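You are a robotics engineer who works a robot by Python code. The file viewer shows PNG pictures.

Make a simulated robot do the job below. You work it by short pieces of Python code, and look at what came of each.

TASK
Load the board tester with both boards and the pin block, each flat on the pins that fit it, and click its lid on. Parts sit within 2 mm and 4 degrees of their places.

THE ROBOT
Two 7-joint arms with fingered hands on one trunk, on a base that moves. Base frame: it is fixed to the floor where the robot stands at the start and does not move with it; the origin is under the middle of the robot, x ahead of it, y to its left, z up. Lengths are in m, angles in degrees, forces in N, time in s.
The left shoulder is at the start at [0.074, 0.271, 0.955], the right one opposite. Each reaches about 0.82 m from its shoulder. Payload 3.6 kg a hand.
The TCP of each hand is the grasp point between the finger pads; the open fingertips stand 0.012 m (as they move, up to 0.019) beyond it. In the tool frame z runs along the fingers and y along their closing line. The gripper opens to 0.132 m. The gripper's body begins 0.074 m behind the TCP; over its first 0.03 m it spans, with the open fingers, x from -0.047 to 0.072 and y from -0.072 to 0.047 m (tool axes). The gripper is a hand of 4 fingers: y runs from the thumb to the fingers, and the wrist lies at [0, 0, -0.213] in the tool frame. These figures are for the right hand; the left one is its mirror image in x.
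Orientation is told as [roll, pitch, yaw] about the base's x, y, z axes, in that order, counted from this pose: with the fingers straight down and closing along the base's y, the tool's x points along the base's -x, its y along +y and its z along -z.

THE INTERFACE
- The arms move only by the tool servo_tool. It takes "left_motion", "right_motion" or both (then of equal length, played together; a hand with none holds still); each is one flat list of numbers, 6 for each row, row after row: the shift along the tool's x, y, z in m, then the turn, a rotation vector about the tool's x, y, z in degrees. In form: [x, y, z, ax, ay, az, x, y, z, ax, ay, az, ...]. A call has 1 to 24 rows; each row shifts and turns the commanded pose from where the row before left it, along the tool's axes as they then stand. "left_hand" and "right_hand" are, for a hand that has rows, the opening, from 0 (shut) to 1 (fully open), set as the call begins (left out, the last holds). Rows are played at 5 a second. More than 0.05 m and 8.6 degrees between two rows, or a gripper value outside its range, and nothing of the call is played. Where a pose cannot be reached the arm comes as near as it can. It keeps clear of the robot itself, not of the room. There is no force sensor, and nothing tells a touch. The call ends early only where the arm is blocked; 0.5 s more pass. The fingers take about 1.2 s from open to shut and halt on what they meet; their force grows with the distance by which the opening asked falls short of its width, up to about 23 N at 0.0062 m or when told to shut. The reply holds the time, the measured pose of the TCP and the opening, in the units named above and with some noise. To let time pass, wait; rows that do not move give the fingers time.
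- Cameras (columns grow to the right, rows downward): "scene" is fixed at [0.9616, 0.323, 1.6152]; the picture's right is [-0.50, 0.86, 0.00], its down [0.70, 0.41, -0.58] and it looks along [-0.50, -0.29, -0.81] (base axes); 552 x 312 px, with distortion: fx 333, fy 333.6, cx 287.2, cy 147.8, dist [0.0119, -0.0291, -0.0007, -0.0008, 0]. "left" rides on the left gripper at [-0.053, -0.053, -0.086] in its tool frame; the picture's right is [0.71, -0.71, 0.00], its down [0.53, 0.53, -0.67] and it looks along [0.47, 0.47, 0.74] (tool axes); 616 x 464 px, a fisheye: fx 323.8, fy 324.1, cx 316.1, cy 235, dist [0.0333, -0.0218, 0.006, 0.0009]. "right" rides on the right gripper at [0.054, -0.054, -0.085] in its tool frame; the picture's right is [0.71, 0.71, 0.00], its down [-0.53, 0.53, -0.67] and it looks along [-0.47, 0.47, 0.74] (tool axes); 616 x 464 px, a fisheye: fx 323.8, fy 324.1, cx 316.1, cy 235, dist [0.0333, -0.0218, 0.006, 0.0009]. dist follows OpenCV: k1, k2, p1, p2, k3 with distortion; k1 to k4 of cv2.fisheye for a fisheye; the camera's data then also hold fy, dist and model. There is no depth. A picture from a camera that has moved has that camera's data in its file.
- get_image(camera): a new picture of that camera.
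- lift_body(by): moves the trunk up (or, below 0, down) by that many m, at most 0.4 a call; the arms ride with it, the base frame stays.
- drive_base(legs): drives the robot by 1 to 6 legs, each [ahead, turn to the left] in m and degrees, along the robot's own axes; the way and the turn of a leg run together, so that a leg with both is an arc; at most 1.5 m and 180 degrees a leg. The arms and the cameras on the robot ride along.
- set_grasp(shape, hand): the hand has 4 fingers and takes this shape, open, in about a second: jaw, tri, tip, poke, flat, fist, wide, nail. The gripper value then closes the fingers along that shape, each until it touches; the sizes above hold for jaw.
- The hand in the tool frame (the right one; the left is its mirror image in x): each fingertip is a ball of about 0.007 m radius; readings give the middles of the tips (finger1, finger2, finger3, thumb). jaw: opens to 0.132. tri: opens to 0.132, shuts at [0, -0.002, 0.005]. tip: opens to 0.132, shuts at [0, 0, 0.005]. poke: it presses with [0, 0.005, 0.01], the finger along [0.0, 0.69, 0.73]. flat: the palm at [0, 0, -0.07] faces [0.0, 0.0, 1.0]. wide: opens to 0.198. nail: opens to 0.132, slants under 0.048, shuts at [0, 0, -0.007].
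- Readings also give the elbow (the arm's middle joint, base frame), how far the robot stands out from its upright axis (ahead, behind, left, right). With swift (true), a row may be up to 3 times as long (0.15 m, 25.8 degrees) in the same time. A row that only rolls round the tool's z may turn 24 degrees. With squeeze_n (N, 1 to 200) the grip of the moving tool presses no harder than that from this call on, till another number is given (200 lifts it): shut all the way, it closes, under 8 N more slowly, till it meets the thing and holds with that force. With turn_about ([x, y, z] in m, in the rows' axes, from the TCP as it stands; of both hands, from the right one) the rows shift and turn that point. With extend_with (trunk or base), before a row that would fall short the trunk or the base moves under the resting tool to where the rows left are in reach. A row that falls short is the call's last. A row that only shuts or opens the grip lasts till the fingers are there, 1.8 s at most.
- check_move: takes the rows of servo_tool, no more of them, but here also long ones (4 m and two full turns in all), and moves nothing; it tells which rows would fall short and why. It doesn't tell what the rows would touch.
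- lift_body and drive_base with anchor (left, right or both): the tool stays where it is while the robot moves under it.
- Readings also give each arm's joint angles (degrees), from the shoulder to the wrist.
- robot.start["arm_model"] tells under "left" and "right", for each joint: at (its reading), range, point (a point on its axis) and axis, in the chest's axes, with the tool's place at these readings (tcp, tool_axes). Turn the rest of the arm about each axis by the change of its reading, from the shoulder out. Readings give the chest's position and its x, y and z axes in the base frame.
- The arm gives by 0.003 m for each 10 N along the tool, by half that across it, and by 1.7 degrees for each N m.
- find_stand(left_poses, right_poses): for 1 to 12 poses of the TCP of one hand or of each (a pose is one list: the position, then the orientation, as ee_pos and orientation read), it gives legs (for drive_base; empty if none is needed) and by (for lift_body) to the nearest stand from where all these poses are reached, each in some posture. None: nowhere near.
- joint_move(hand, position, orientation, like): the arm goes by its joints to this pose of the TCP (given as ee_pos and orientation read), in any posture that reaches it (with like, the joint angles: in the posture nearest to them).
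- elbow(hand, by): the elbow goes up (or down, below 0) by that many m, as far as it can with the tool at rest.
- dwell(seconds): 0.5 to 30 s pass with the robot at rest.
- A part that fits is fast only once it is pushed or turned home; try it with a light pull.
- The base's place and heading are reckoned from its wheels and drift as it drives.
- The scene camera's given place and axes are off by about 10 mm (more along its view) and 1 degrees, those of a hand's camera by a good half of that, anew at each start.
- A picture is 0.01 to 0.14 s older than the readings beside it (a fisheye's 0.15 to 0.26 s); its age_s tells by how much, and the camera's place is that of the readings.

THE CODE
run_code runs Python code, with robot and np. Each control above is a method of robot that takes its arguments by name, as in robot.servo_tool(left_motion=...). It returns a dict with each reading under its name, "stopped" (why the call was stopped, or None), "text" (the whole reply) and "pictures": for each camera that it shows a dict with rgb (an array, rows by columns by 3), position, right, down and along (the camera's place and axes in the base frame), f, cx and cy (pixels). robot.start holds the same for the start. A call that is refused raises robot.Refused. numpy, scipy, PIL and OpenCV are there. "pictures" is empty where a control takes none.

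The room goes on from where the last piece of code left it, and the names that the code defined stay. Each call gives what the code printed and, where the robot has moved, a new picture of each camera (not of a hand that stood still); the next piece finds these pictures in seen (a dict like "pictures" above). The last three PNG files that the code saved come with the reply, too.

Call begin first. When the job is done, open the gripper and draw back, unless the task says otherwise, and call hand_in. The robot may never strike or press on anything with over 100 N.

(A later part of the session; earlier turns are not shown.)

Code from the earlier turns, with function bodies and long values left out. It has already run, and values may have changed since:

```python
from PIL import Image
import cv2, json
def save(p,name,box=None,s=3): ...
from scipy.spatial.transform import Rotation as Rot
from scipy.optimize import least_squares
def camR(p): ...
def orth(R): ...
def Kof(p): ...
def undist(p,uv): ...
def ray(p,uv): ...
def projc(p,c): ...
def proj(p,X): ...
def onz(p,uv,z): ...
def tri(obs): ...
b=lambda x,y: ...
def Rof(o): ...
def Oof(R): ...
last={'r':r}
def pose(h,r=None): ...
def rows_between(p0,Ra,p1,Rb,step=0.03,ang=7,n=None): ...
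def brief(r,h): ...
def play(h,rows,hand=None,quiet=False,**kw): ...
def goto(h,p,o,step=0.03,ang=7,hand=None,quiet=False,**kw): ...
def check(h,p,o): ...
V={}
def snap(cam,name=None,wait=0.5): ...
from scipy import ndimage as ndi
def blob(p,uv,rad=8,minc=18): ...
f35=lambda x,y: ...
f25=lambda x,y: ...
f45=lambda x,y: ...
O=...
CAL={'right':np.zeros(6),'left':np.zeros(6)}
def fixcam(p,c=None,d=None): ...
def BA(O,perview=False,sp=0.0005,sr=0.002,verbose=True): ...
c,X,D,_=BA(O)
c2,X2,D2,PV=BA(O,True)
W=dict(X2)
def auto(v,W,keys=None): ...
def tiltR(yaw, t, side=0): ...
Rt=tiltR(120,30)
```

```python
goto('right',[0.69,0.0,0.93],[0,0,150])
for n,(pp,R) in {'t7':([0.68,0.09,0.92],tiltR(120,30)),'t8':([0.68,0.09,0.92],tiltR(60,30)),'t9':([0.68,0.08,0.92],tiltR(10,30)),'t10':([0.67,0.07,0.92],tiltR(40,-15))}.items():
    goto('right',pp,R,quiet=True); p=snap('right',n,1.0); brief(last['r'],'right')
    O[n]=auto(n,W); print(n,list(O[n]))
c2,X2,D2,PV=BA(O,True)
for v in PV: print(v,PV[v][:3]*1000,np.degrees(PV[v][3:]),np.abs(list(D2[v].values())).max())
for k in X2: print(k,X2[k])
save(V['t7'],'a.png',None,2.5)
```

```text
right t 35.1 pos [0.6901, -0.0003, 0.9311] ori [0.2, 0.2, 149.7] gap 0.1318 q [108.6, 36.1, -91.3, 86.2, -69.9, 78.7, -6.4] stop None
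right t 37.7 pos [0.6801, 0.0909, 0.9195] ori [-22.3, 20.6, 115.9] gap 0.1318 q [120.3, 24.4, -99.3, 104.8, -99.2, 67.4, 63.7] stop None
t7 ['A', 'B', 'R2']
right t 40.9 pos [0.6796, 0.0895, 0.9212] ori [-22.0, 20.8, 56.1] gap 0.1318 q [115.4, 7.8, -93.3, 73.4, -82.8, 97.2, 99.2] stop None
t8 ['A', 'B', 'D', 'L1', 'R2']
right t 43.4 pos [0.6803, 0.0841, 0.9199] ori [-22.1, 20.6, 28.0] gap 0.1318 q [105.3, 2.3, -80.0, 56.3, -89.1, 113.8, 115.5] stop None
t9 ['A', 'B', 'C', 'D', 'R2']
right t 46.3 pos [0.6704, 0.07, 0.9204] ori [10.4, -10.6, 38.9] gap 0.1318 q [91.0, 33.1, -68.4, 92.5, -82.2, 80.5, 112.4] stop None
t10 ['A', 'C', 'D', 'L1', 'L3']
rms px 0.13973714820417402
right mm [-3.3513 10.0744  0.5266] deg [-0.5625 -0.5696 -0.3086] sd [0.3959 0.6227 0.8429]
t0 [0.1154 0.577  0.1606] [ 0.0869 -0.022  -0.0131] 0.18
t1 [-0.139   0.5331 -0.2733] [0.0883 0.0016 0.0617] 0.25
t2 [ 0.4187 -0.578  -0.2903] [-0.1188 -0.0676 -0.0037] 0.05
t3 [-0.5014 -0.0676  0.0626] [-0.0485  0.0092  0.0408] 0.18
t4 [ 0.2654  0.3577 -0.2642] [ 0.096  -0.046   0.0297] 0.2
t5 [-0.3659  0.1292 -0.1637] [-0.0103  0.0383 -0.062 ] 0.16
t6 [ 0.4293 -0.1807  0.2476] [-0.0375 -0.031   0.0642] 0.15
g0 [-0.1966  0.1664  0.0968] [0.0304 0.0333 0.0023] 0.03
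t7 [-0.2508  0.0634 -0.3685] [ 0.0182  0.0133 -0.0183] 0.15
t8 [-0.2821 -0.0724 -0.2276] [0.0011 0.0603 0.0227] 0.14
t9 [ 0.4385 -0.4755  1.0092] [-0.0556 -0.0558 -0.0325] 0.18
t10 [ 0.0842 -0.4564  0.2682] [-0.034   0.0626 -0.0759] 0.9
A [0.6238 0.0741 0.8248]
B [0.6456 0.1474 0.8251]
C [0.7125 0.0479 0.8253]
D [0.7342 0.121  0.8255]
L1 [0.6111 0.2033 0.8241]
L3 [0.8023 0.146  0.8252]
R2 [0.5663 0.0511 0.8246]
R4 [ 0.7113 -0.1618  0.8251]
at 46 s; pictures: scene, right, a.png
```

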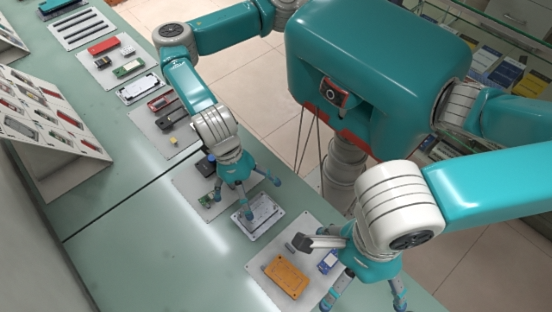

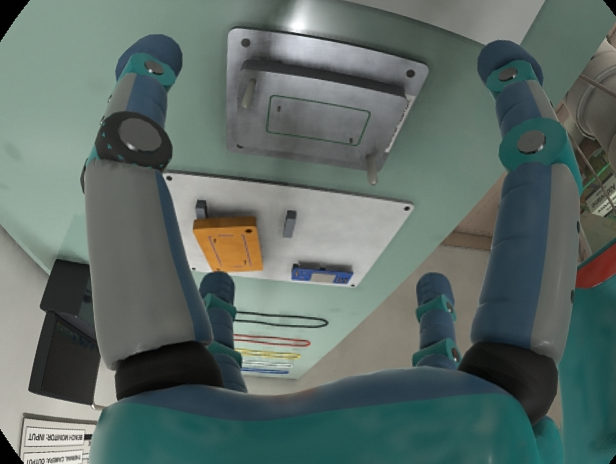

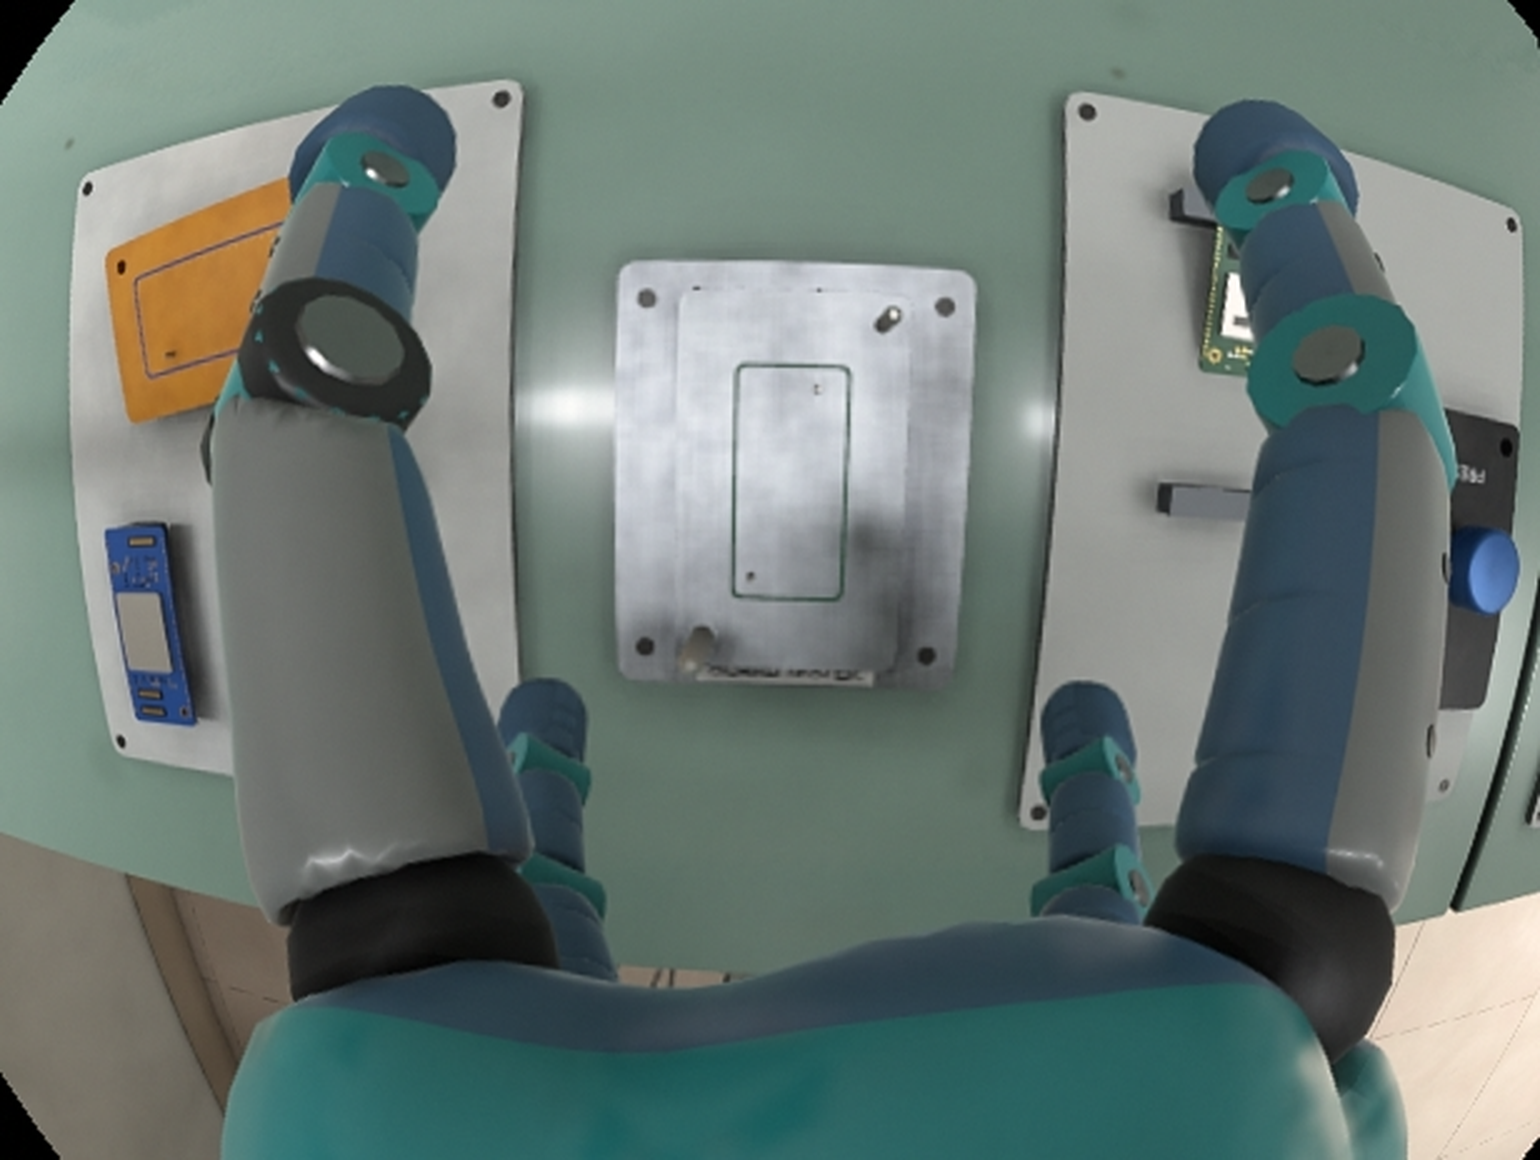

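```python
CAL['right']=c2['right']; W=dict(X2)
q=fixcam(V['t7'])
for k,uv in {'R3':f25(1087,111),'R1':f25(1443,786),'L4':f25(87,188),'L2':f25(121,741)}.items():
    W[k]=onz(q,blob(V['t7'],uv,5),0.825)[0]
for v in list(O): O[v]=auto(v,W); print(v,list(O[v]))
c2,X2,D2,PV=BA(O,True)
for v in PV: print(v,PV[v][:3]*1000,np.degrees(PV[v][3:]),{k:e for k,e in D2[v].items() if np.abs(e).max()>0.4})
for k in X2: print(k,X2[k])
def draw_pts(p,q,pts,box,s,name,circ=None):
    im=np.array(Image.fromarray(p['rgb']).crop(box).resize((int((box[2]-box[0])*s),int((box[3]-box[1])*s)),Image.LANCZOS))
    for uv in proj(q,pts):
        cv2.circle(im,(int((uv[0]+0.5-box[0])*s),int((uv[1]+0.5-box[1])*s)),1,(255,0,0),-1)
    Image.fromarray(im).save(name)
def sphere_outline(q,C,r,n=40):
    d=C-q['position']; L=np.linalg.norm(d); d/=L; a=np.cross(d,[0.3,0.2,1]);a/=np.linalg.norm(a);b_=np.cross(d,a)
    t=np.linspace(0,2*np.pi,n); rr=r*L/np.sqrt(L*L-r*r)
    return C+rr*(np.outer(np.cos(t),a)+np.outer(np.sin(t),b_))
p=V['t4']; q=fixcam(p,c2['right']); P0,Rr=pose('right',p['prev'])
pts=np.vstack([sphere_outline(q,P0+Rr@np.array(t),0.007) for t in p['prev']['right_fingertips']])
draw_pts(p,q,pts,(80,0,580,350),3,'a.png')
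```

```text
t0 ['A', 'B', 'C', 'D', 'L3', 'R4', 'R3', 'L4']
t1 ['B', 'C', 'D', 'L3', 'L4', 'L2']
t2 ['A', 'C', 'D', 'L1', 'R3', 'L4']
t3 ['A', 'B', 'C', 'D', 'L1', 'L2']
t4 ['A', 'B', 'C', 'D', 'R2', 'L2']
t5 ['A', 'B', 'C', 'R2', 'R3']
t6 ['A', 'B', 'L1', 'R2', 'R1']
g0 ['B', 'C', 'R4', 'R1']
t7 ['A', 'B', 'C', 'D', 'L3', 'R2', 'R4', 'R3', 'R1', 'L4', 'L2']
t8 ['A', 'B', 'C', 'D', 'L1', 'R2', 'R3', 'R1', 'L4']
t9 ['A', 'B', 'C', 'D', 'R2', 'R3']
t10 ['A', 'C', 'D', 'L1', 'L3', 'L2']
rms px 0.13047005747464013
right mm [-2.9824 10.0244  0.5426] deg [-0.5932 -0.7067 -0.2371] sd [0.2604 0.5113 0.7927]
t0 [0.1594 0.7856 0.2383] [ 0.0295  0.0121 -0.0143] {}
t1 [-0.1321  0.5878 -0.295 ] [ 0.0623 -0.005   0.0596] {}
t2 [ 0.5503 -0.8246 -0.4704] [-0.039  -0.0397 -0.0089] {'D': [-0.24, -0.49]}
t3 [-0.4519 -0.0724  0.1063] [-0.0447 -0.0045  0.0563] {}
t4 [ 0.2544  0.3998 -0.1748] [ 0.1118 -0.0831  0.0477] {}
t5 [-0.3572  0.1838 -0.1674] [-0.0093  0.0244 -0.0595] {}
t6 [0.4344 0.0038 0.2798] [-0.0506 -0.0406  0.1191] {}
g0 [-0.2509  0.0853  0.4185] [ 0.0413  0.0732 -0.0069] {}
t7 [-0.2325  0.0152 -0.7813] [ 0.0142  0.0351 -0.0271] {}
t8 [-0.5615 -0.1465 -0.2468] [-0.0151  0.0178 -0.0273] {}
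t9 [ 0.4001 -0.5466  0.9078] [-0.0378 -0.0326 -0.0527] {}
t10 [ 0.1859 -0.5004  0.2429] [-0.0232  0.0732 -0.0675] {'D': [0.45, -0.75]}
A [0.6238 0.0742 0.8248]
B [0.6458 0.1474 0.8252]
C [0.7125 0.0478 0.8253]
D [0.7342 0.1209 0.8257]
L1 [0.6116 0.2028 0.8248]
L2 [0.6582 0.3619 0.8241]
L3 [0.8026 0.1457 0.8252]
L4 [0.8506 0.3044 0.8241]
R1 [ 0.5203 -0.105   0.8253]
R2 [0.5665 0.0514 0.8249]
R3 [ 0.7574 -0.0054  0.8255]
R4 [ 0.7107 -0.1619  0.8254]
at 46 s; pictures: a.png
```

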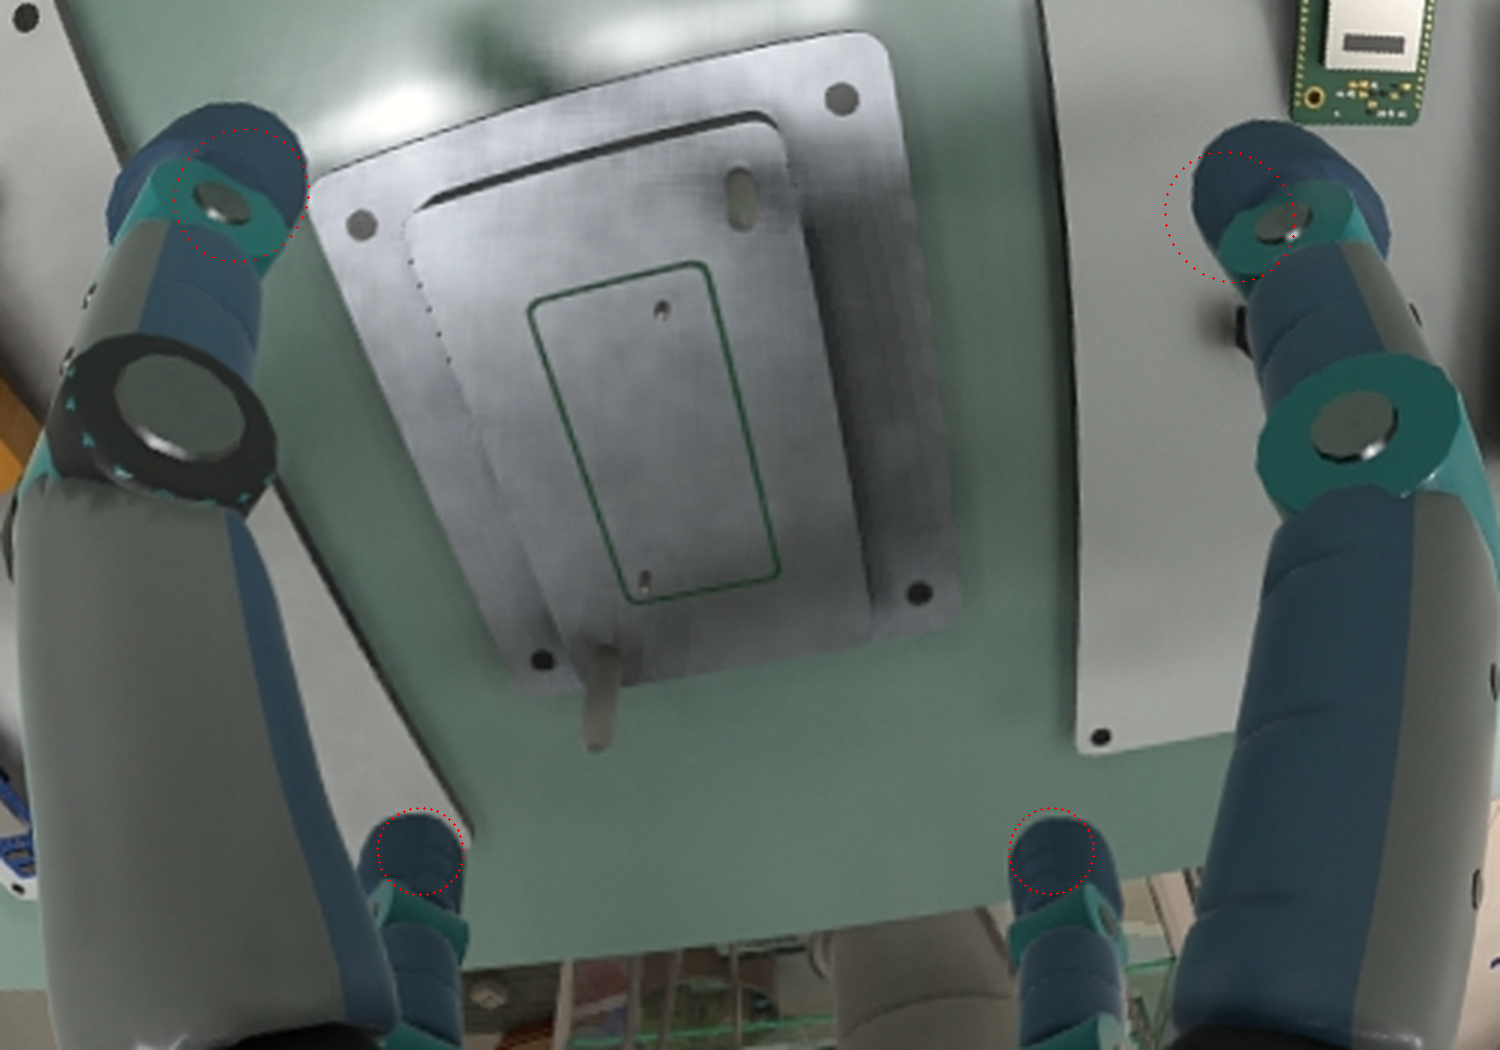

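```python
CAL['right']=c2['right']; W=dict(X2)
Q={v:fixcam(V[v],None,PV[v]) for v in O}
def loc(v,sp=0.0007,sr=0.0015,verbose=False):
    o=auto(v,W); p=V[v]
    def res(d):
        q=fixcam(p,None,d); out=[d[:3]/sp,d[3:]/sr]
        if o: out.append(((proj(q,np.array([W[k] for k in o]))-np.array(list(o.values())))/0.2).ravel())
        return np.concatenate(out)
    s=least_squares(res,np.zeros(6),x_scale=1e-3,loss='soft_l1',f_scale=2)
    Q[v]=fixcam(p,None,s.x); O[v]=o; PV[v]=s.x
    if verbose: print(v,list(o),'d',s.x[:3]*1000,np.degrees(s.x[3:]),'res',np.abs(s.fun[6:]*0.2).max() if o else None)
    return Q[v]
TC=np.mean([W[k] for k in 'ABCD'],0); ex=(W['C']+W['D']-W['A']-W['B'])/2; ey=(W['B']+W['D']-W['A']-W['C'])/2
TY=np.degrees((np.arctan2(ex[1],ex[0])+np.arctan2(-ey[0],ey[1]))/2); print(TC,TY,np.linalg.norm(ex),np.linalg.norm(ey))
Rz=lambda a:Rot.from_euler('z',a,degrees=True).as_matrix()
def T2W(t): return TC*[1,1,0]+np.array(t)@Rz(TY).T
def W2T(w): return (np.array(w)-TC*[1,1,0])@Rz(TY)
def triq(d): return tri([(Q[v],uv) for v,uv in d.items()])
for n,d in {
'thin tip':{'t3':f35(342,368),'t5':f35(892,369),'t6':f35(932,553),'t2':f35(294,582)},
'thick tip':{'t1':f45(1146,589),'t6':f35(174,379),'t2':f35(948,778),'t3':f35(718,878)},
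'near small':{'t1':f45(908,523),'t2':f35(811,640),'t6':f35(376,373),'t5':f35(402,573)},
'far small':{'t3':f35(432,469),'t2':f35(467,585),'t1':f45(497,697),'t4':f35(527,369)},
'outline NR':{'t1':f45(800,329),'t2':f35(840,481),'t3':f35(779,587),'t4':f35(661,669),'t5':f35(521,650),'t6':f35(397,515)},
'outline FL':{'t1':f45(592,802),'t2':f35(464,680),'t3':f35(346,544),'t4':f35(375,357),'t5':f35(571,231),'t6':f35(773,243)},
'plat corner FR':{'t3':f35(357,240),'t4':f35(660,148),'t5':f35(915,280)},
'g hole near':{'g0':f35(481,457),'t6':f35(916,886),'t7':f25(1214,355),'t4':(80+1314/3-.5,97/3-.5)},
'g hole far':{'g0':f35(779,361),'t6':f35(1142,937)},
}.items():
    X,e=triq(d); print(n,X,W2T(X),e)
def ortho(q,c,z=None,size=(0.12,0.09),res=0.0001,yaw=0):
    # picture: up = +x of the frame, left = +y
    H=int(size[0]/res);Wd=int(size[1]/res)
    xs=(H/2-0.5-np.arange(H))*res; ys=(Wd/2-0.5-np.arange(Wd))*res
    XX,YY=np.meshgrid(xs,ys,indexing='ij')
    Rm=Rz(yaw) if np.ndim(yaw)==0 else yaw
    c=np.array(c,float).copy()
    if z is not None: c=np.r_[c[:2],z]
    P=np.c_[XX.ravel(),YY.ravel(),np.zeros(XX.size)]@Rm.T+c
    uv=proj(q,P).astype(np.float32)
    return cv2.remap(q['rgb'],uv[:,0].reshape(H,Wd),uv[:,1].reshape(H,Wd),cv2.INTER_CUBIC)
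for n,(pp,o) in {'g1':([0.70,-0.035,0.89],[0,0,75]),'g2':([0.70,-0.035,0.89],[0,0,5]),'l0':([0.645,-0.085,0.91],[0,0,20])}.items():
    goto('right',pp,o,quiet=True); p=snap('right',n,1.0); brief(last['r'],'right'); loc(n,verbose=True)
    save(p,n+'.png',(150,0,500,300),3.5)
```

```text
[0.6791 0.0976 0.8253] -16.63962032815773 0.09242663752454082 0.07635524308863573
thin tip [0.7107 0.0664 0.8608] [ 0.0393 -0.0209  0.8608] [0.0001, 0.0004, 0.0004, 0.0002]
thick tip [0.6476 0.1291 0.8605] [-0.0391  0.0212  0.8605] [0.0003, 0.0004, 0.0003, 0.0002]
near small [0.6597 0.1129 0.8413] [-0.0229  0.0091  0.8413] [0.0, 0.0002, 0.0002, 0.0003]
far small [0.6996 0.0851 0.8419] [ 0.0232 -0.0061  0.8419] [0.0001, 0.0001, 0.0, 0.0]
outline NR [0.6485 0.0933 0.8366] [-0.0281 -0.0129  0.8366] [0.0004, 0.0003, 0.0001, 0.0001, 0.0002, 0.0001]
outline FL [0.7098 0.1019 0.8366] [0.0282 0.0129 0.8366] [0.0003, 0.0001, 0.0001, 0.0002, 0.0004, 0.0003]
plat corner FR [0.7152 0.0586 0.8351] [ 0.0458 -0.027   0.8351] [0.0005, 0.0007, 0.0008]
g hole near [ 0.6852 -0.0234  0.8268] [ 0.0405 -0.1142  0.8268] [0.0002, 0.0003, 0.0002, 0.0003]
g hole far [ 0.7239 -0.0508  0.837 ] [ 0.0854 -0.1293  0.837 ] [0.0001, 0.0001]
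right t 49.0 pos [0.6986, -0.036, 0.8907] ori [0.4, -0.1, 74.8] gap 0.1318 q [90.6, 37.0, -73.8, 85.6, -86.7, 89.4, 66.9] stop None
g1 ['A', 'B', 'C', 'L1', 'L4', 'R1', 'R2', 'R3'] d [-1.219  -0.6223 -0.4486] [-0.1066 -0.0141 -0.0724] res 3.9812216560768547
right t 52.3 pos [0.7009, -0.0341, 0.8899] ori [-0.2, 0.2, 5.4] gap 0.1318 q [91.4, 36.3, -75.1, 84.6, -86.4, 88.6, 136.1] stop None
g2 ['C', 'L3', 'R2', 'R3'] d [-0.6475 -0.4197  0.3791] [ 0.0065 -0.108   0.1369] res 0.2067450723702251
right t 54.4 pos [0.6454, -0.0844, 0.9093] ori [0.0, -0.3, 19.7] gap 0.1318 q [89.1, 50.6, -72.3, 102.2, -84.5, 89.4, 125.2] stop None
l0 ['A', 'C', 'L3', 'R1', 'R2', 'R3'] d [-0.8546 -0.7557 -0.4968] [-0.0387 -0.0366  0.0331] res 0.32929459307496245
at 54 s; pictures: scene, right, g1.png, g2.png, l0.png
```

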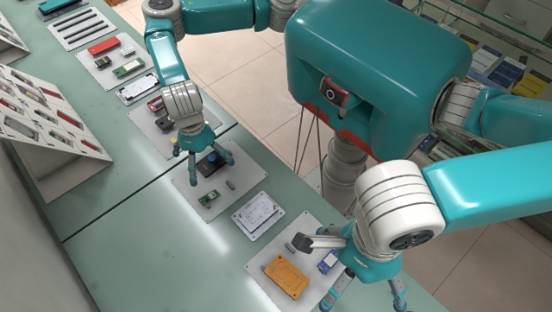

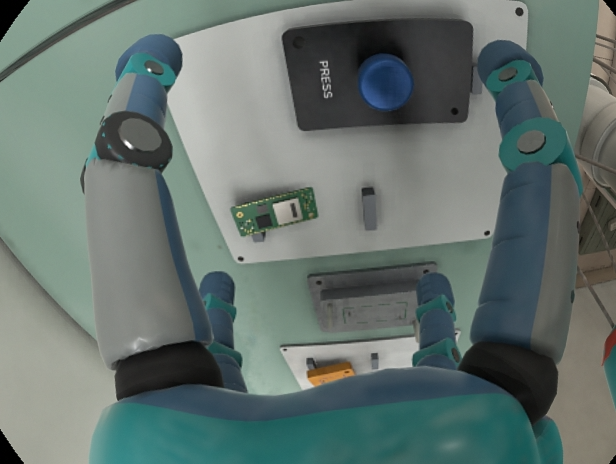

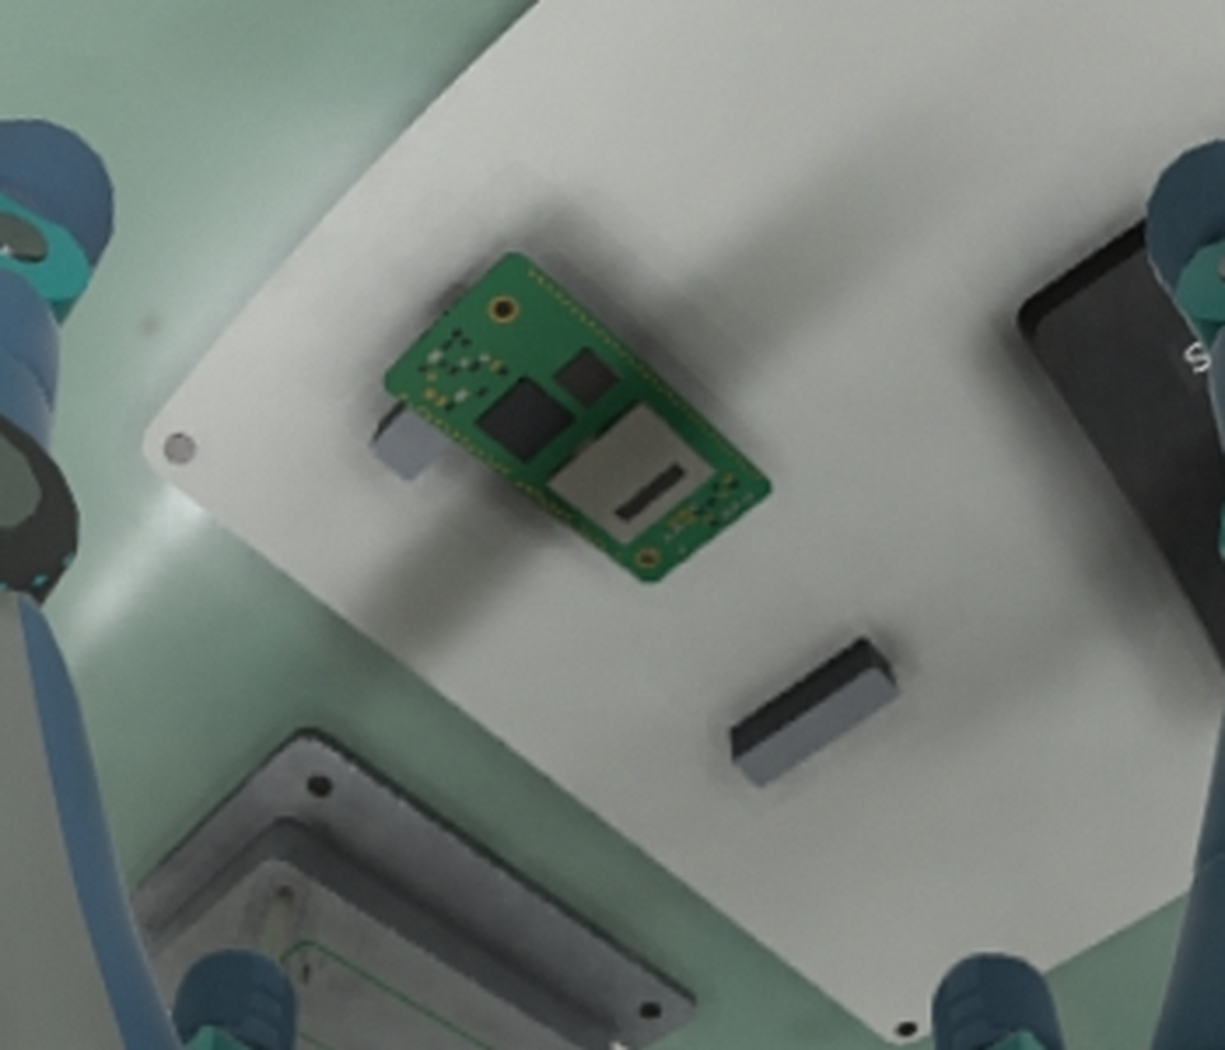

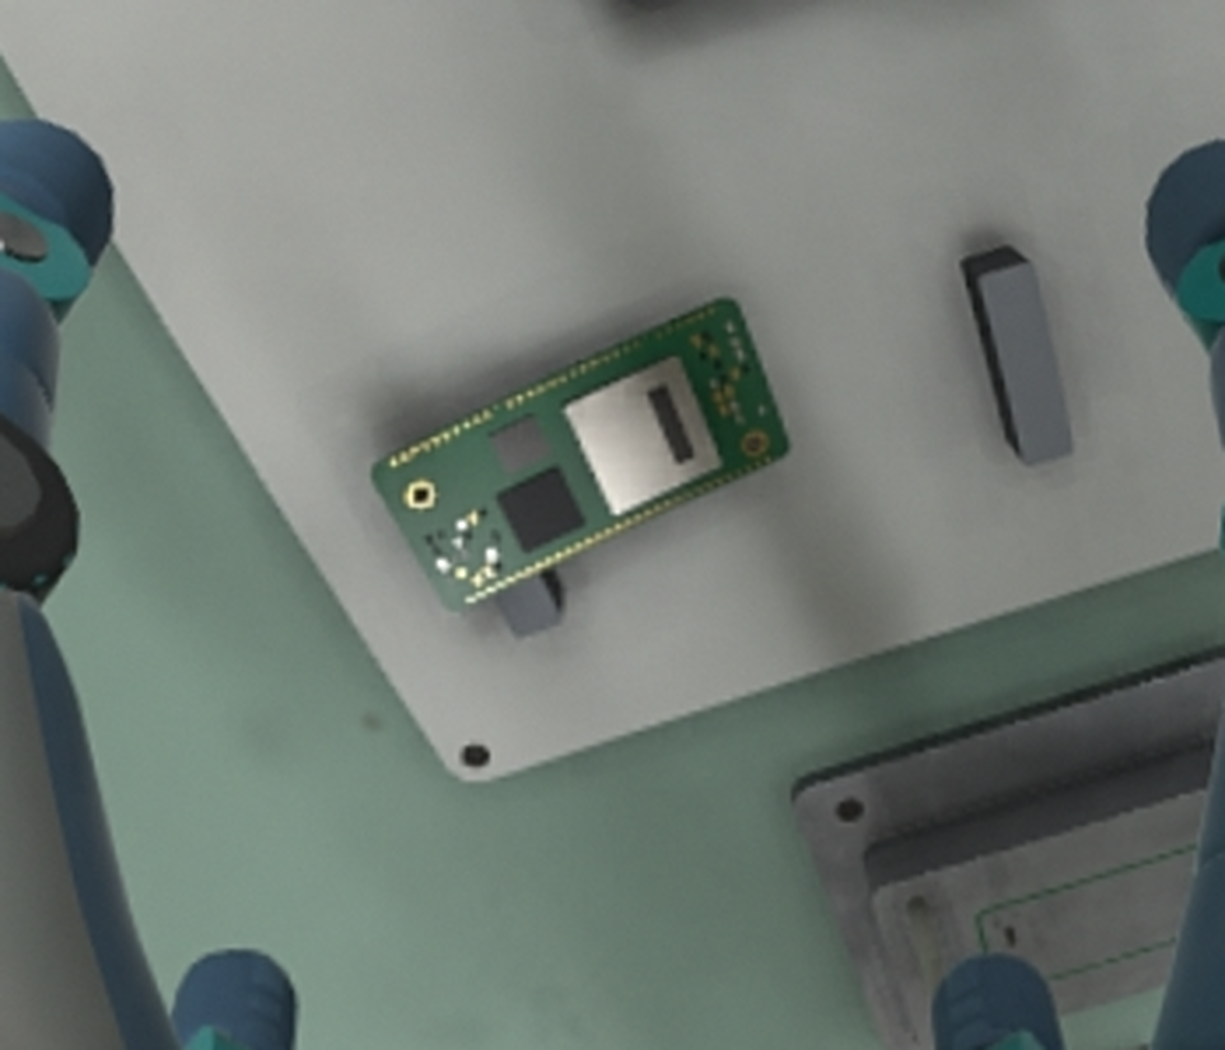

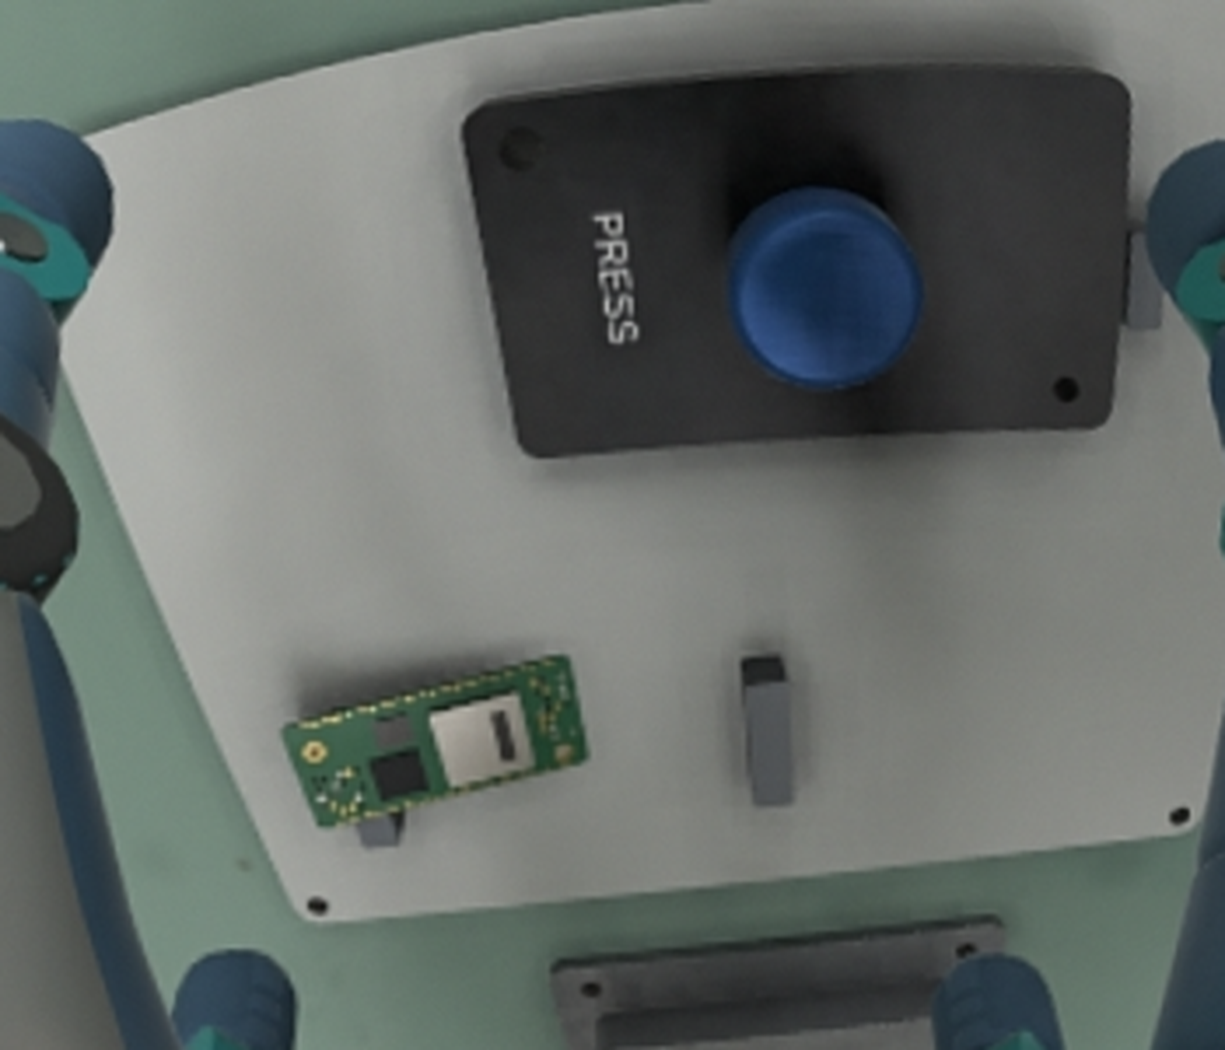

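```python
goto('right',[0.64,-0.085,0.93],[0,0,75],quiet=True); snap('right','l1',1.0); loc('l1',verbose=True)
goto('right',[0.62,-0.12,1.0],[0,0,75])
goto('left',[0.76,0.26,0.96],[0,0,-15])
for n,(pp,o) in {'o0':([0.775,0.24,0.90],[0,0,-15]),'o1':([0.775,0.24,0.90],[0,0,60]),'b0':([0.69,0.31,0.90],[0,0,60])}.items():
    goto('left',pp,o,quiet=True); p=snap('left',n,1.0); brief(last['r'],'left')
    save(p,n+'.png',(150,0,500,300),3.5)
```

```text
l1 ['A', 'L3', 'R1', 'R2'] d [-1.1772 -0.385  -0.3132] [-0.0257 -0.0161 -0.0982] res 0.437352036317165
right t 58.4 pos [0.6214, -0.1199, 1.0015] ori [0.1, 0.1, 75.0] gap 0.1318 q [93.8, 58.5, -64.1, 103.6, -75.9, 99.7, 67.0] stop None
left t 60.7 pos [0.7603, 0.2619, 0.9586] ori [0.0, 0.1, -15.1] gap 0.1318 q [126.0, 55.1, -119.6, 98.0, -54.3, 66.0, -41.3] stop None
left t 63.4 pos [0.774, 0.2392, 0.9027] ori [0.0, 0.1, -15.1] gap 0.1318 q [118.9, 48.5, -119.4, 93.0, -57.0, 60.9, -40.2] stop None
left t 67.0 pos [0.776, 0.2407, 0.9002] ori [-0.1, -0.2, 60.1] gap 0.1318 q [123.6, 45.5, -127.6, 92.8, -50.3, 55.9, 31.0] stop None
left t 69.3 pos [0.6889, 0.3095, 0.8996] ori [-0.1, -0.2, 60.1] gap 0.1318 q [127.3, 63.2, -126.5, 120.5, -66.3, 54.4, 46.8] stop None
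at 69 s; pictures: scene, right, left, o0.png, o1.png, b0.png
```

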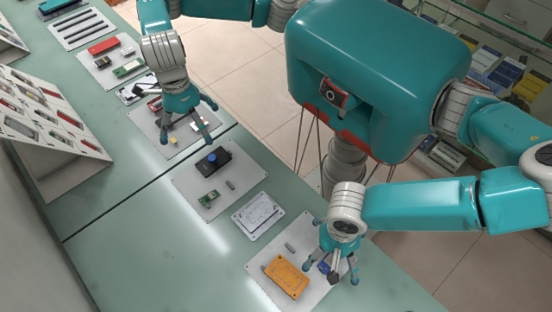

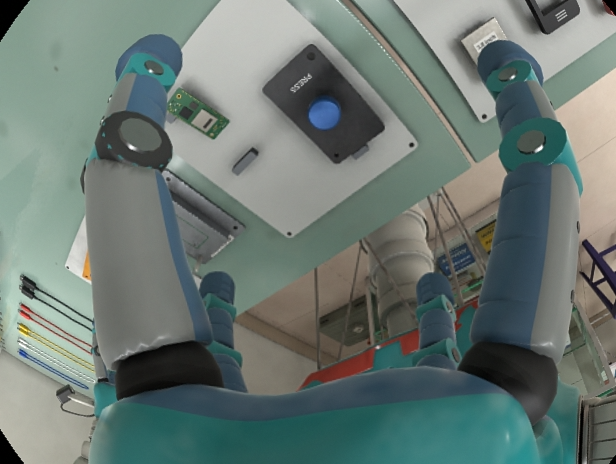

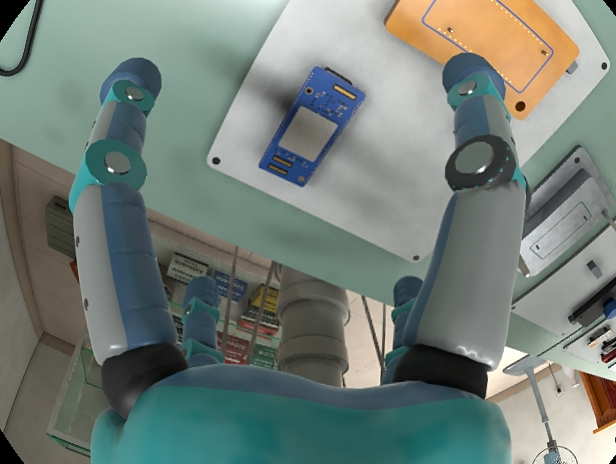

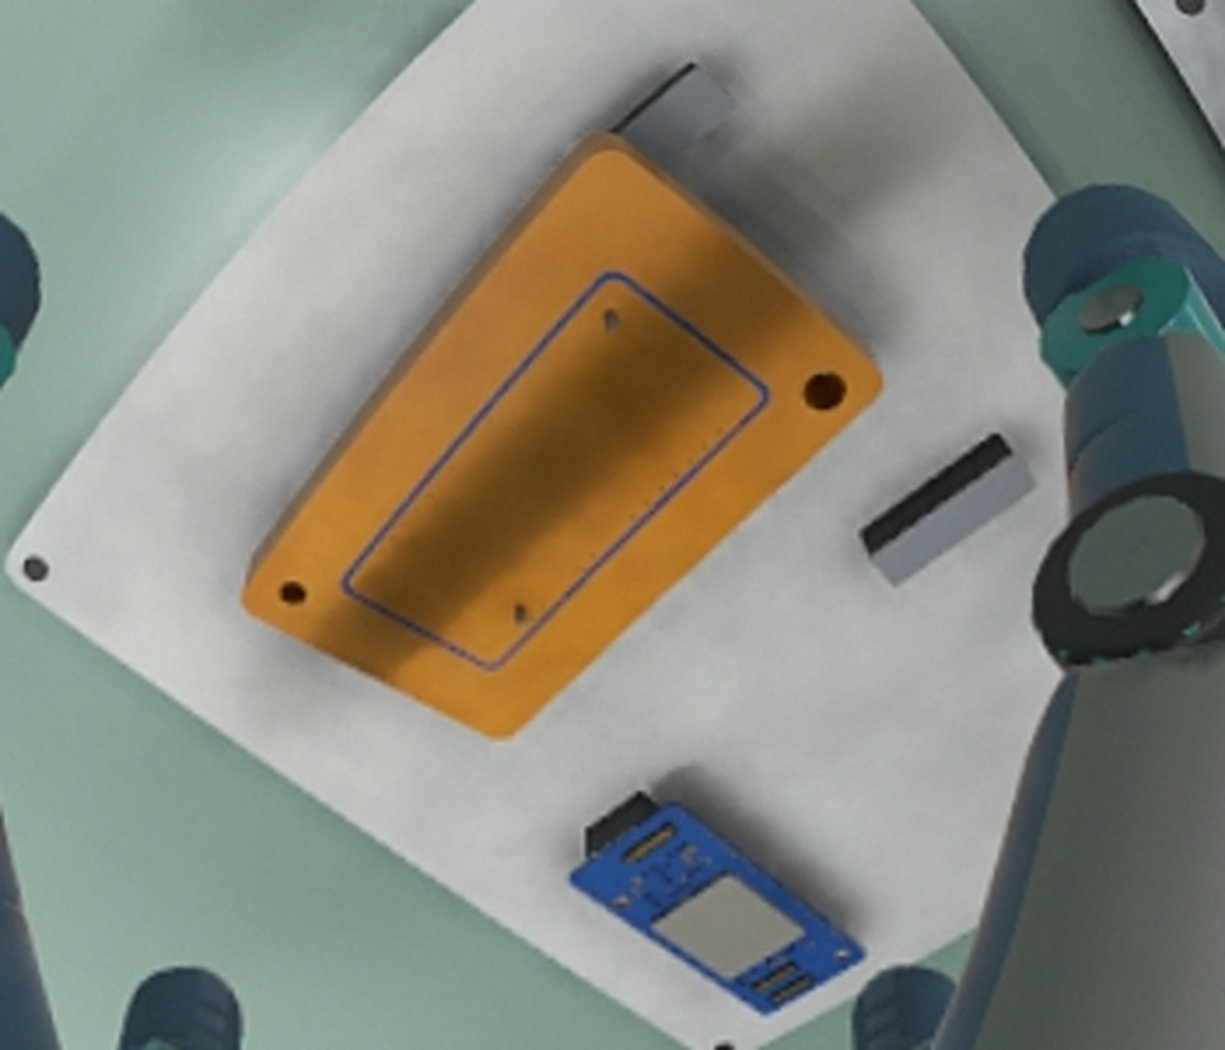

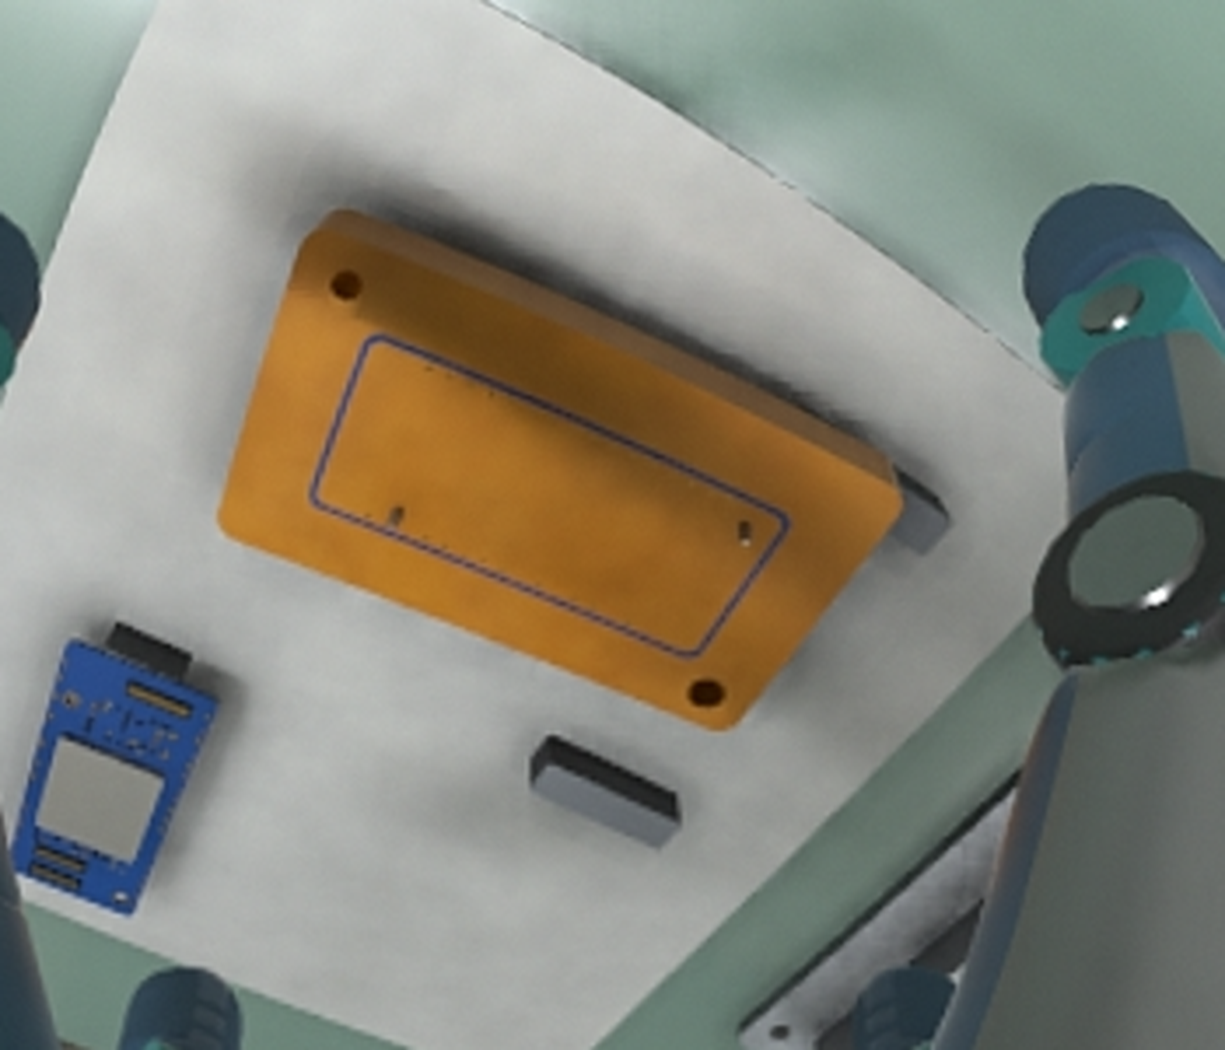

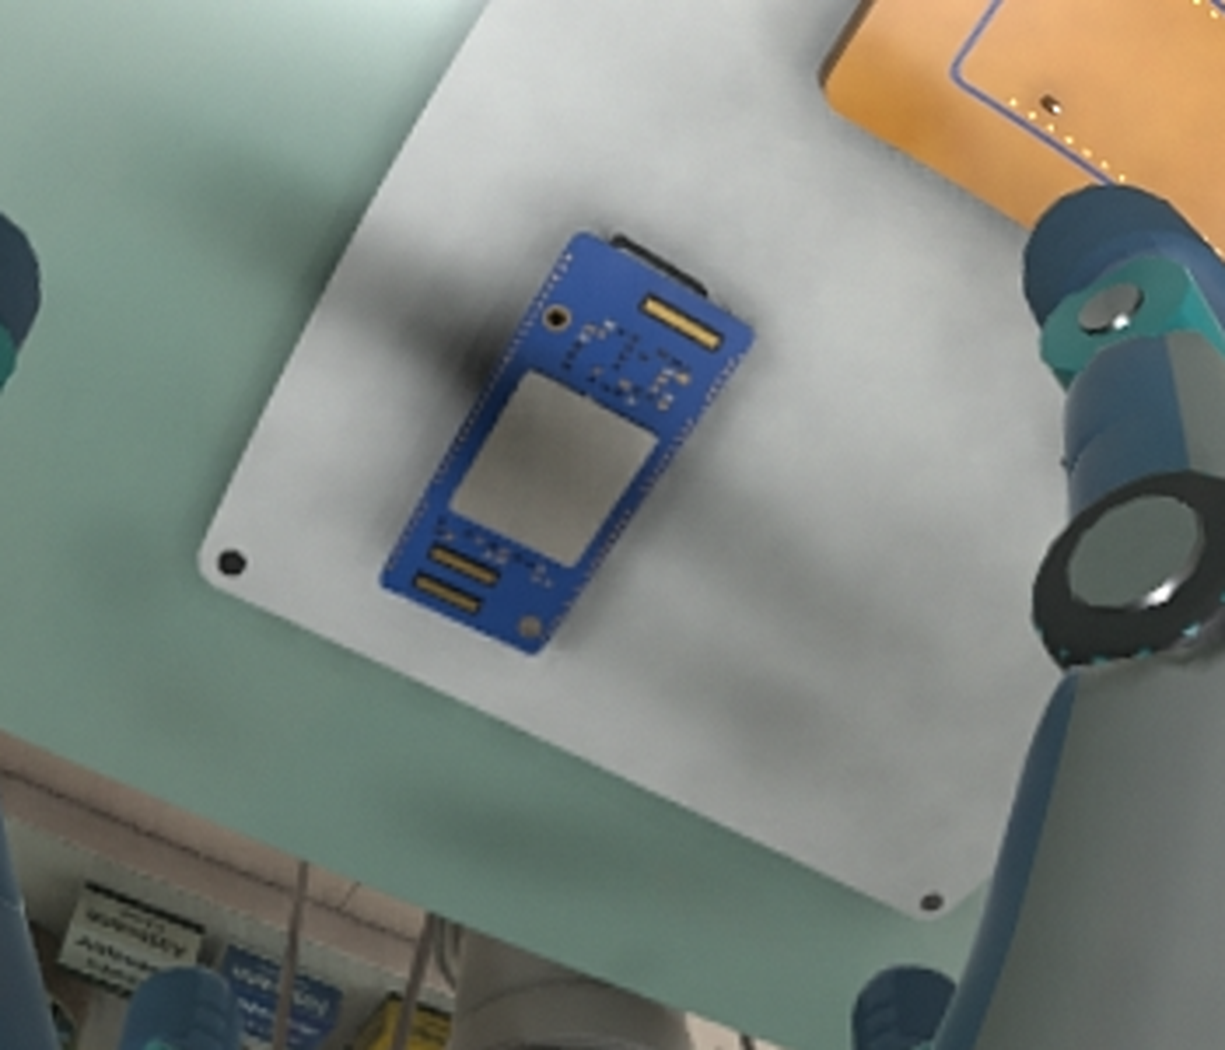

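```python
for n,(pp,o) in {'b1':([0.695,0.31,0.90],[0,0,130]),'b2':([0.70,0.30,0.90],[0,0,185]),'o2':([0.775,0.24,0.905],[0,0,160])}.items():
    goto('left',pp,o,quiet=True); p=snap('left',n,1.0); brief(last['r'],'left')
    save(p,n+'.png',(150,0,500,300),3.5)
```

```text
left t 72.7 pos [0.6954, 0.3097, 0.9004] ori [0.0, 0.0, 130.0] gap 0.1318 q [125.4, 63.9, -124.4, 119.1, -66.6, 56.1, 115.7] stop None
left t 75.6 pos [0.7004, 0.2989, 0.8994] ori [0.4, -0.1, -175.2] gap 0.1318 q [130.1, 58.6, -131.4, 116.9, -60.9, 50.4, 167.1] stop None
left t 77.8 pos [0.7745, 0.241, 0.9046] ori [0.3, -0.2, 160.1] gap 0.1318 q [119.4, 48.8, -120.0, 93.1, -56.2, 60.7, 134.2] stop None
at 78 s; pictures: scene, left, b1.png, b2.png, o2.png
```

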